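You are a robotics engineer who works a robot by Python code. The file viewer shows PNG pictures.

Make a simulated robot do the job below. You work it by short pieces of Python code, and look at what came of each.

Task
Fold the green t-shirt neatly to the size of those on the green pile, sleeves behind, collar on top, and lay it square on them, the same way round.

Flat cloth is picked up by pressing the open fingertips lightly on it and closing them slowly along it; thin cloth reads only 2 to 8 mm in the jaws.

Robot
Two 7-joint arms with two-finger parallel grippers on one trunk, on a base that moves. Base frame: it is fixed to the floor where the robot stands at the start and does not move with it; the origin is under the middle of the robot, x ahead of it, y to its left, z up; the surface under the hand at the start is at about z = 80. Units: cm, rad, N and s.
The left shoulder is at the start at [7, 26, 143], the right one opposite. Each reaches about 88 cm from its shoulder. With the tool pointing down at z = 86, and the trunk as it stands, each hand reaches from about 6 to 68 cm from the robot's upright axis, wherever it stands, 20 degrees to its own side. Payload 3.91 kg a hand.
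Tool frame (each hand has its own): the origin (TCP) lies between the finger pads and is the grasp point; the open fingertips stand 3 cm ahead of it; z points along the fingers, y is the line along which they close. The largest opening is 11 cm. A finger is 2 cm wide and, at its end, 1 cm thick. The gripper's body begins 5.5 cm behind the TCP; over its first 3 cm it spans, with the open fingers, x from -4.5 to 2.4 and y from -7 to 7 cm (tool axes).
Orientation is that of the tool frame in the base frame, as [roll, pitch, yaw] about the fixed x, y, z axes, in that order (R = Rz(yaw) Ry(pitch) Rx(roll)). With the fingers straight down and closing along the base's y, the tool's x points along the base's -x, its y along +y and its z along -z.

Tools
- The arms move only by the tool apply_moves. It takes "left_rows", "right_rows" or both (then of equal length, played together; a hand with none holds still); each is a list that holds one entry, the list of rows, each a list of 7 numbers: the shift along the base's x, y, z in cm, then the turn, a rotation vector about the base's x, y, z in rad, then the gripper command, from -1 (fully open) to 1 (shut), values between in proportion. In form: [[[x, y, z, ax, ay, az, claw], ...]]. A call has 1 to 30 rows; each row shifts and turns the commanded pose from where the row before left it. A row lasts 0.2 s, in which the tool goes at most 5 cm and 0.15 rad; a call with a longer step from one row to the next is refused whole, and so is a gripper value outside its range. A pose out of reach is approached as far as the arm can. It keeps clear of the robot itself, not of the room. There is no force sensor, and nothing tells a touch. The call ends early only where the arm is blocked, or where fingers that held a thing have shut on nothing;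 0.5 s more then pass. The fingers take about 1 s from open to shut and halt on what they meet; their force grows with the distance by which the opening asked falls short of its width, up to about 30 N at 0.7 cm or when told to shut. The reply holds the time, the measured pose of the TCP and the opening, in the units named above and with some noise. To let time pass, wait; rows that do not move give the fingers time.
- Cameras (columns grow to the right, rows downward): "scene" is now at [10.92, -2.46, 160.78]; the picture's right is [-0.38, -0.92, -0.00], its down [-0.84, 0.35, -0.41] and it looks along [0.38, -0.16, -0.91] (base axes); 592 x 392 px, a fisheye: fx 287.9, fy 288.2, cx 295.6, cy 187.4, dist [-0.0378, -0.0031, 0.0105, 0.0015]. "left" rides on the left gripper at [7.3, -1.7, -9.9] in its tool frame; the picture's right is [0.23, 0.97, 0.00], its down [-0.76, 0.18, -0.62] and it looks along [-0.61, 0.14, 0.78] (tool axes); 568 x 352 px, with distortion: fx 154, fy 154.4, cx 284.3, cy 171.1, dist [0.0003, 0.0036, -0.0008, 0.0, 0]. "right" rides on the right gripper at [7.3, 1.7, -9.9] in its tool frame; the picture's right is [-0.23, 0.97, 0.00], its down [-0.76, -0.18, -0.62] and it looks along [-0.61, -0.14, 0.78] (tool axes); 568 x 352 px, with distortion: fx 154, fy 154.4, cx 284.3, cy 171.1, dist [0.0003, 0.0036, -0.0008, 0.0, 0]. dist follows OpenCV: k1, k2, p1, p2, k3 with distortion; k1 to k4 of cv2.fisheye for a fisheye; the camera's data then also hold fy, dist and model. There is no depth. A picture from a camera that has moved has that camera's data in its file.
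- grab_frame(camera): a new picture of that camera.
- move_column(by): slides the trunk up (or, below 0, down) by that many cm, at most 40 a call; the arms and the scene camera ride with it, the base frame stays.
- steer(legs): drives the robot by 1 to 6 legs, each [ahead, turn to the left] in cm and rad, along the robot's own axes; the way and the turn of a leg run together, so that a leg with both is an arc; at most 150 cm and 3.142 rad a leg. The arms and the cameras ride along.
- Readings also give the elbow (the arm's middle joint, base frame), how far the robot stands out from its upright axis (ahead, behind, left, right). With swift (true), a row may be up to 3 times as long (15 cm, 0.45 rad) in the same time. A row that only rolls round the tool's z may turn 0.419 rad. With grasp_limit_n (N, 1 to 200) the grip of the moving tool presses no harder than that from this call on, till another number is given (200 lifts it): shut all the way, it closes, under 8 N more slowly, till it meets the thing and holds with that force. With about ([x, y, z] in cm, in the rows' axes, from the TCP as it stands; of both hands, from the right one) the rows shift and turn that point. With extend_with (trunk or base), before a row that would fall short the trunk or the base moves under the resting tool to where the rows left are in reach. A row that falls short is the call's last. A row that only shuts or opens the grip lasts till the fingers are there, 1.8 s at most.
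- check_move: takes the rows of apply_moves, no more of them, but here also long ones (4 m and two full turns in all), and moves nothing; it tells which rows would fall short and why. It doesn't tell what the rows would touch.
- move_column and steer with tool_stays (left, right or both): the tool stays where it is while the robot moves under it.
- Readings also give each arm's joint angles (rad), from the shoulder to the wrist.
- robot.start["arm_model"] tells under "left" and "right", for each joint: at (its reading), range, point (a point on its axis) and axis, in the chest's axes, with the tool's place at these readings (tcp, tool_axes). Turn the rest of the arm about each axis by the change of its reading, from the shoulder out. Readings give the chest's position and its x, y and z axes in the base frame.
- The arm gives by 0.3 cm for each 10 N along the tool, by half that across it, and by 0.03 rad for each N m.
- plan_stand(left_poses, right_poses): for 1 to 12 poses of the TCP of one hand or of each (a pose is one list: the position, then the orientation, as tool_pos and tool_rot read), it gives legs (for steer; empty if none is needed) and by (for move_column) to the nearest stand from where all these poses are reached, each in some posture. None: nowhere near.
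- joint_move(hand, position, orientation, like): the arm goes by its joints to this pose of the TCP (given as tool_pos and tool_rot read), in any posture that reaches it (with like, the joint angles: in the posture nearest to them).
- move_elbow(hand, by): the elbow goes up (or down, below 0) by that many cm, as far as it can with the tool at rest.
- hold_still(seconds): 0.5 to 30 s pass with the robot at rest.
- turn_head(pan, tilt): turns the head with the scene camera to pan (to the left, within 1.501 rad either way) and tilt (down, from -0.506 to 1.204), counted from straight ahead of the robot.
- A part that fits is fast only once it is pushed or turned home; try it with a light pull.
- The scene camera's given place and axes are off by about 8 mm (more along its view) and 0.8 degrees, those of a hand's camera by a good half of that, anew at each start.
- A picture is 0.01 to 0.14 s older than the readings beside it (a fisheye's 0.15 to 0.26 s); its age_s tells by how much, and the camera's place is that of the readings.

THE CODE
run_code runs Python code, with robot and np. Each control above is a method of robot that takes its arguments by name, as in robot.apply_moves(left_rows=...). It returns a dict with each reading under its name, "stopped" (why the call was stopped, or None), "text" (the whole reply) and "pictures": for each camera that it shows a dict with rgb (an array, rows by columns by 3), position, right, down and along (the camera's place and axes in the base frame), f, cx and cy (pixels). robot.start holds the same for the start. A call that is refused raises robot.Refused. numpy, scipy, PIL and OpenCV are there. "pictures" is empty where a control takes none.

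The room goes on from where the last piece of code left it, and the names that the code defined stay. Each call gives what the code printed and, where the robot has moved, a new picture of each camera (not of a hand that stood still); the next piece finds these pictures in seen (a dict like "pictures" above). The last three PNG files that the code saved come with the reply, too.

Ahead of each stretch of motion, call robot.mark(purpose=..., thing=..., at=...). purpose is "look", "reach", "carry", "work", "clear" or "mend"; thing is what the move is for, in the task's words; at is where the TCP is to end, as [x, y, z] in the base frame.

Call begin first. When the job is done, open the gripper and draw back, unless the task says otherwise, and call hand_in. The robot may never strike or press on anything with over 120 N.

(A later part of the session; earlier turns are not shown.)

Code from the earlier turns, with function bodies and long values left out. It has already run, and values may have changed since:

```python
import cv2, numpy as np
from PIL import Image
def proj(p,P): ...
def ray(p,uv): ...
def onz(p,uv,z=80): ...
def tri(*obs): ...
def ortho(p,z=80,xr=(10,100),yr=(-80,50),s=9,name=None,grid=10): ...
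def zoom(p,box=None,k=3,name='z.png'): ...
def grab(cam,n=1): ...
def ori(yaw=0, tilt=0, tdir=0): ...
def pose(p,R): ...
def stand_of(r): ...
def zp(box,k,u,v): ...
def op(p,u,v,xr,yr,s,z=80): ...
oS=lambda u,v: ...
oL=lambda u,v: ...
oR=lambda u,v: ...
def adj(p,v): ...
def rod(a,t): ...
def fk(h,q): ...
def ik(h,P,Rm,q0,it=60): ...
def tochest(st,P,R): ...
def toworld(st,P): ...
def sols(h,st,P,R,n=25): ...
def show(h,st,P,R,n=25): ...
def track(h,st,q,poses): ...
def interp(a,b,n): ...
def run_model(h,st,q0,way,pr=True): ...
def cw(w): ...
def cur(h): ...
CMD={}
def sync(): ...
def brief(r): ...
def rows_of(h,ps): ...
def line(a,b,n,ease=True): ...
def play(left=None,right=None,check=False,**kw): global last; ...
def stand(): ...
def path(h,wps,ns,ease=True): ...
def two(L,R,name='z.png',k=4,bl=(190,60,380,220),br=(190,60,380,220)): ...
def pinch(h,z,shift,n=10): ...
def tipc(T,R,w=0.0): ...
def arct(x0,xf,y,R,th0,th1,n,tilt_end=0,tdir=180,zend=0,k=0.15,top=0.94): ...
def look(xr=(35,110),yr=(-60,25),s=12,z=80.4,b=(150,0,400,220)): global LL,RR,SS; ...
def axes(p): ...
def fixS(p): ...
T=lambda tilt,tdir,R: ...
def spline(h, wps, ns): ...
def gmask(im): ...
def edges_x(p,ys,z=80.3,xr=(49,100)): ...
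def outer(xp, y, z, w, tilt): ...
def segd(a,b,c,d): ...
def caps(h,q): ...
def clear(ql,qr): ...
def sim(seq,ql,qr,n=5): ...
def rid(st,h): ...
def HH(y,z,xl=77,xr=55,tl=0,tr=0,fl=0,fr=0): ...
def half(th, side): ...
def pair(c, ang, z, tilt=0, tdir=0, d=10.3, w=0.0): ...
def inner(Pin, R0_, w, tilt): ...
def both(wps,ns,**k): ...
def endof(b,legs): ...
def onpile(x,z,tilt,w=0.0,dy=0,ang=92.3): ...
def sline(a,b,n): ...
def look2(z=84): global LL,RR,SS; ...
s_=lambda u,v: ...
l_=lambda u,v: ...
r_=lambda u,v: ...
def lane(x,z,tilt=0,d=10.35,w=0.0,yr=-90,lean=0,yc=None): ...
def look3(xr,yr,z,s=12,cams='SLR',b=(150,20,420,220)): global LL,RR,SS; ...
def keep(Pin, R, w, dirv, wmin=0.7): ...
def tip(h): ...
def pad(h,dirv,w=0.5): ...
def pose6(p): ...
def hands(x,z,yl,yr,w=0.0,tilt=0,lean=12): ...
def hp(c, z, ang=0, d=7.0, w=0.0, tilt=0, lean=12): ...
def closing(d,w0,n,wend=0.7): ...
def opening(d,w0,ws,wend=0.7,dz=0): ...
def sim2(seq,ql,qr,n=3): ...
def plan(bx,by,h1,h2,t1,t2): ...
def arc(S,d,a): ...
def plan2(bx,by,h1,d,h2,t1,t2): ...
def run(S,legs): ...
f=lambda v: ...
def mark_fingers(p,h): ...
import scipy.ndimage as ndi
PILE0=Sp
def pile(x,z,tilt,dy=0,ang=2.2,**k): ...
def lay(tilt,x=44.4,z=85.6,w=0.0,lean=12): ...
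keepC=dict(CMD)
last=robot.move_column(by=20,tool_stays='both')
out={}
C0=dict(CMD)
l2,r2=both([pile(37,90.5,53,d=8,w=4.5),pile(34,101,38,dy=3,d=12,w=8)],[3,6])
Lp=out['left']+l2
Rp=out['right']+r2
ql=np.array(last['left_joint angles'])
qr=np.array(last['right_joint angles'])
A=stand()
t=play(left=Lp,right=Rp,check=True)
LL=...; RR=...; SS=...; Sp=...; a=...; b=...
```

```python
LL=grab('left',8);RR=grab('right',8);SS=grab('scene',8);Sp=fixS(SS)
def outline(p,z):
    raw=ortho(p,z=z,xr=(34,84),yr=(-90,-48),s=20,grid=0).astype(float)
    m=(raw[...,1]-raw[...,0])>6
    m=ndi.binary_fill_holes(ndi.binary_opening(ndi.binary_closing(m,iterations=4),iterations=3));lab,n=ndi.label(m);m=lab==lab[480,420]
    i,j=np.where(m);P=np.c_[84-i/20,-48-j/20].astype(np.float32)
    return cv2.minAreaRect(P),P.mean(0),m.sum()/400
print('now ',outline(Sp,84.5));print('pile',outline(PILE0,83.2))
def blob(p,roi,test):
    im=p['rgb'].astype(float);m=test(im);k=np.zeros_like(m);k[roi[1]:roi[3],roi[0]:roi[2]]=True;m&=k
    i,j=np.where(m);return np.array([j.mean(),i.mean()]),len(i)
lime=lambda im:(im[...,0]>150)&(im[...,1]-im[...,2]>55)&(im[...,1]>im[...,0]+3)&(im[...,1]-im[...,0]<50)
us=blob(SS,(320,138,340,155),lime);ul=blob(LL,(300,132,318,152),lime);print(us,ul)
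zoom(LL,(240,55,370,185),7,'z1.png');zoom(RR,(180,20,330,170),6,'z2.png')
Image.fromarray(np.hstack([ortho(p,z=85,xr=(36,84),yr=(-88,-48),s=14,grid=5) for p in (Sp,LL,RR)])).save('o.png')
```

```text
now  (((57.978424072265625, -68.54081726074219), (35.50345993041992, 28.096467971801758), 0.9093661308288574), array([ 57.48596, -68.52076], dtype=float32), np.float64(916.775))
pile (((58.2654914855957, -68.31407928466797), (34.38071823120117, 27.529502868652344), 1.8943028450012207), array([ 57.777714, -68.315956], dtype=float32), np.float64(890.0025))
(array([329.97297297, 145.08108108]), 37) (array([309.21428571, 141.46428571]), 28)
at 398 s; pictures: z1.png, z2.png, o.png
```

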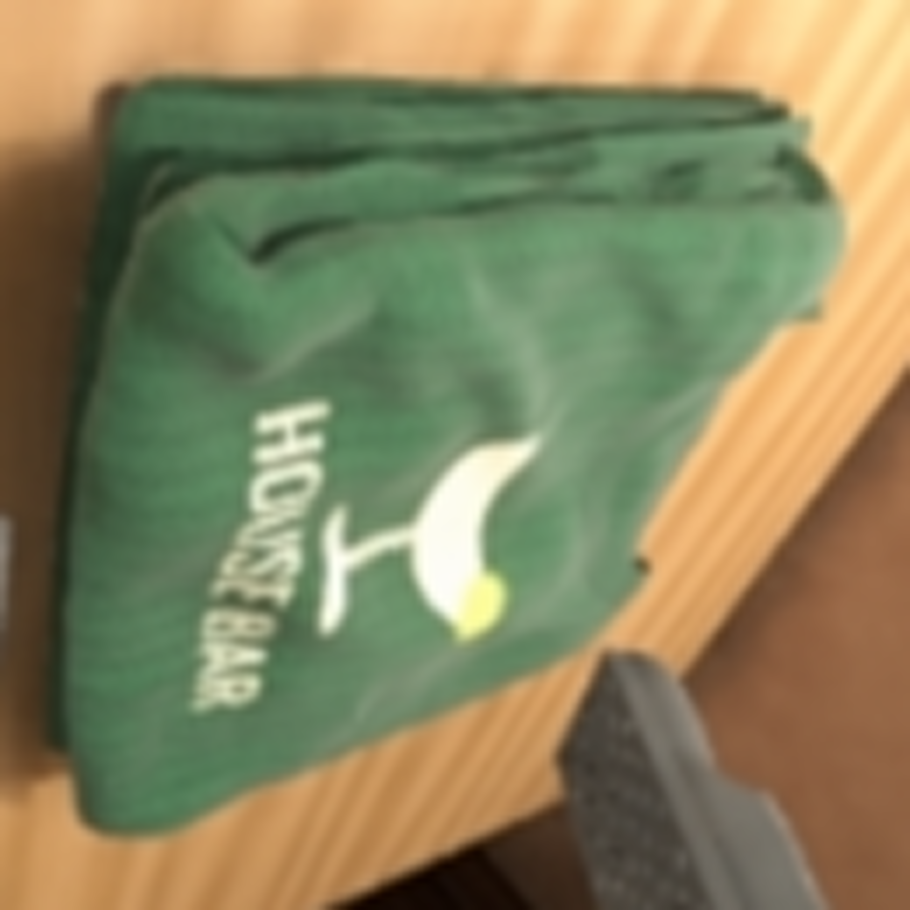

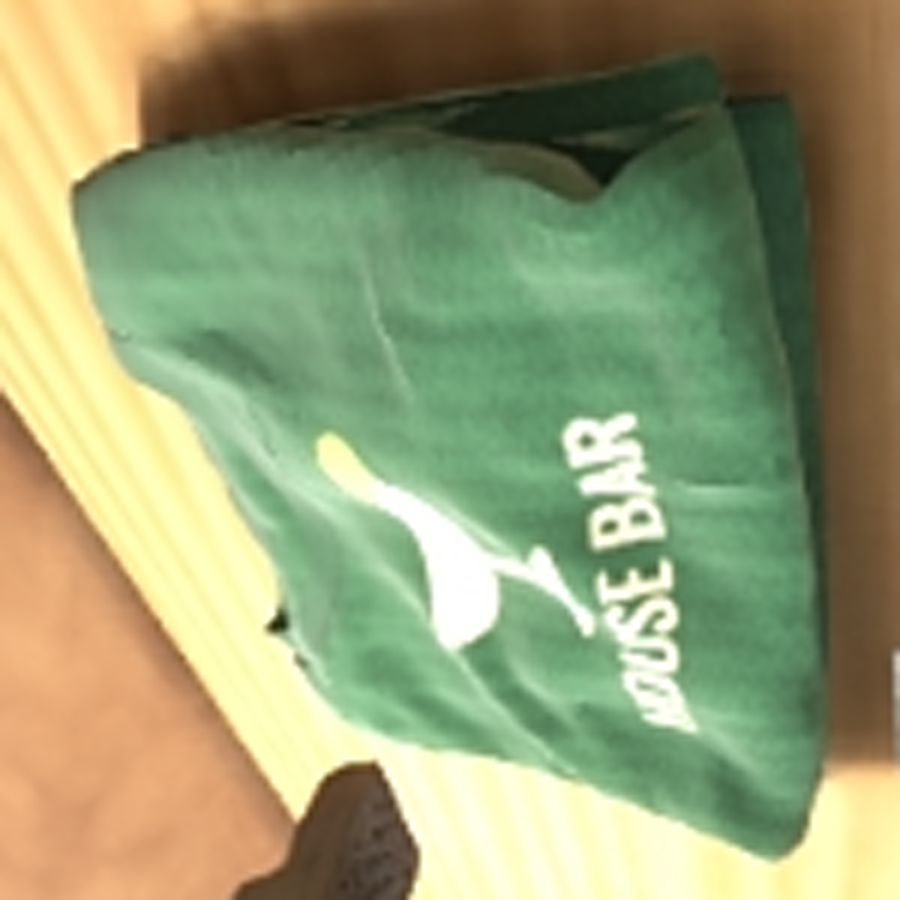

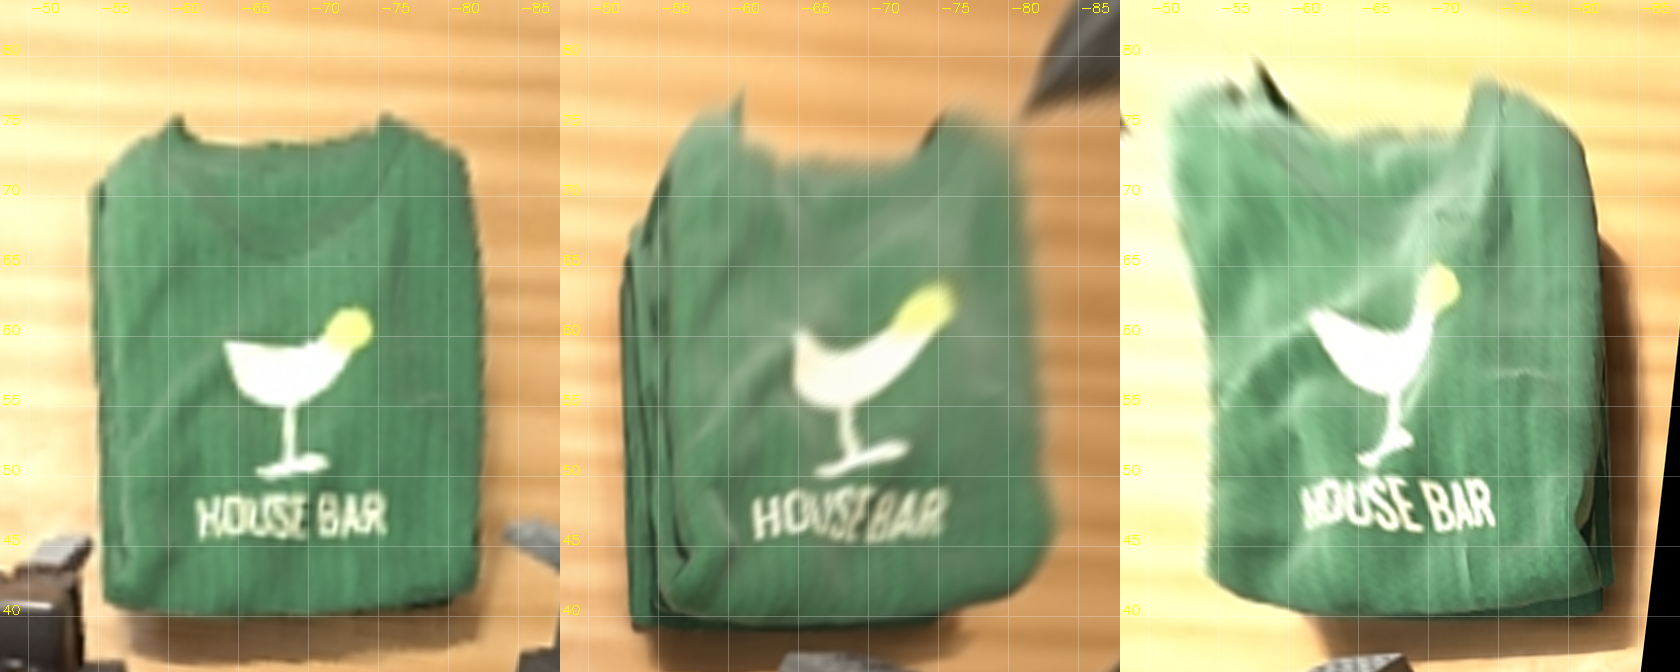

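```python
def fromO(p,xy): return proj(p,np.array([xy[0],xy[1],85.0]))
pts={'lime':[(60.4,-72.9),(61.8,-74),(63.5,-70.6)],'glass left tip':[(59.5,-64),(60.6,-64.8),(61.8,-61.6)],'stem top':[(55,-68.6),(54.8,-68.3),(55.8,-67.6)],
 'foot left':[(50.3,-66.3),(50.3,-66.3),(50.9,-65.1)],'foot right':[(51,-71.4),(52.1,-72.8),(52.8,-68.8)],'H top':[(48.5,-62.1),(48.8,-61.8),(49.6,-61.3)],'R bottom':[(45.8,-75.5),(46,-75.2),(46.4,-74.8)],
 'left neck tip':[(75.7,-60.7),(77.7,-61),(79.6,-57.8)],'right neck tip':[(75.8,-75.5),(76.5,-76),(78.4,-73.8)]}
for k,v in pts.items():
    print(k,tri(*[(p,fromO(p,q)) for p,q in zip((Sp,LL,RR),v)]))
```

```text
lime (array([ 59.54, -72.34,  86.87]), [0.33, 0.43, 0.58])
glass left tip (array([ 58.68, -63.77,  86.61]), [0.18, 0.31, 0.41])
stem top (array([ 54.78, -68.31,  85.42]), [0.23, 0.35, 0.34])
foot left (array([ 49.95, -66.02,  85.65]), [0.21, 0.27, 0.23])
foot right (array([ 50.08, -70.79,  87.05]), [0.26, 0.29, 0.32])
H top (array([ 48.74, -61.92,  85.26]), [0.37, 0.25, 0.44])
R bottom (array([ 45.85, -75.18,  85.3 ]), [0.31, 0.22, 0.26])
left neck tip (array([ 74.72, -60.39,  86.62]), [0.38, 0.43, 0.53])
right neck tip (array([ 74.69, -74.94,  86.29]), [0.25, 0.44, 0.4])
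at 398 s; pictures: none, as the robot has not moved
```

Request:
hand_in()

```text
Handed in.
```

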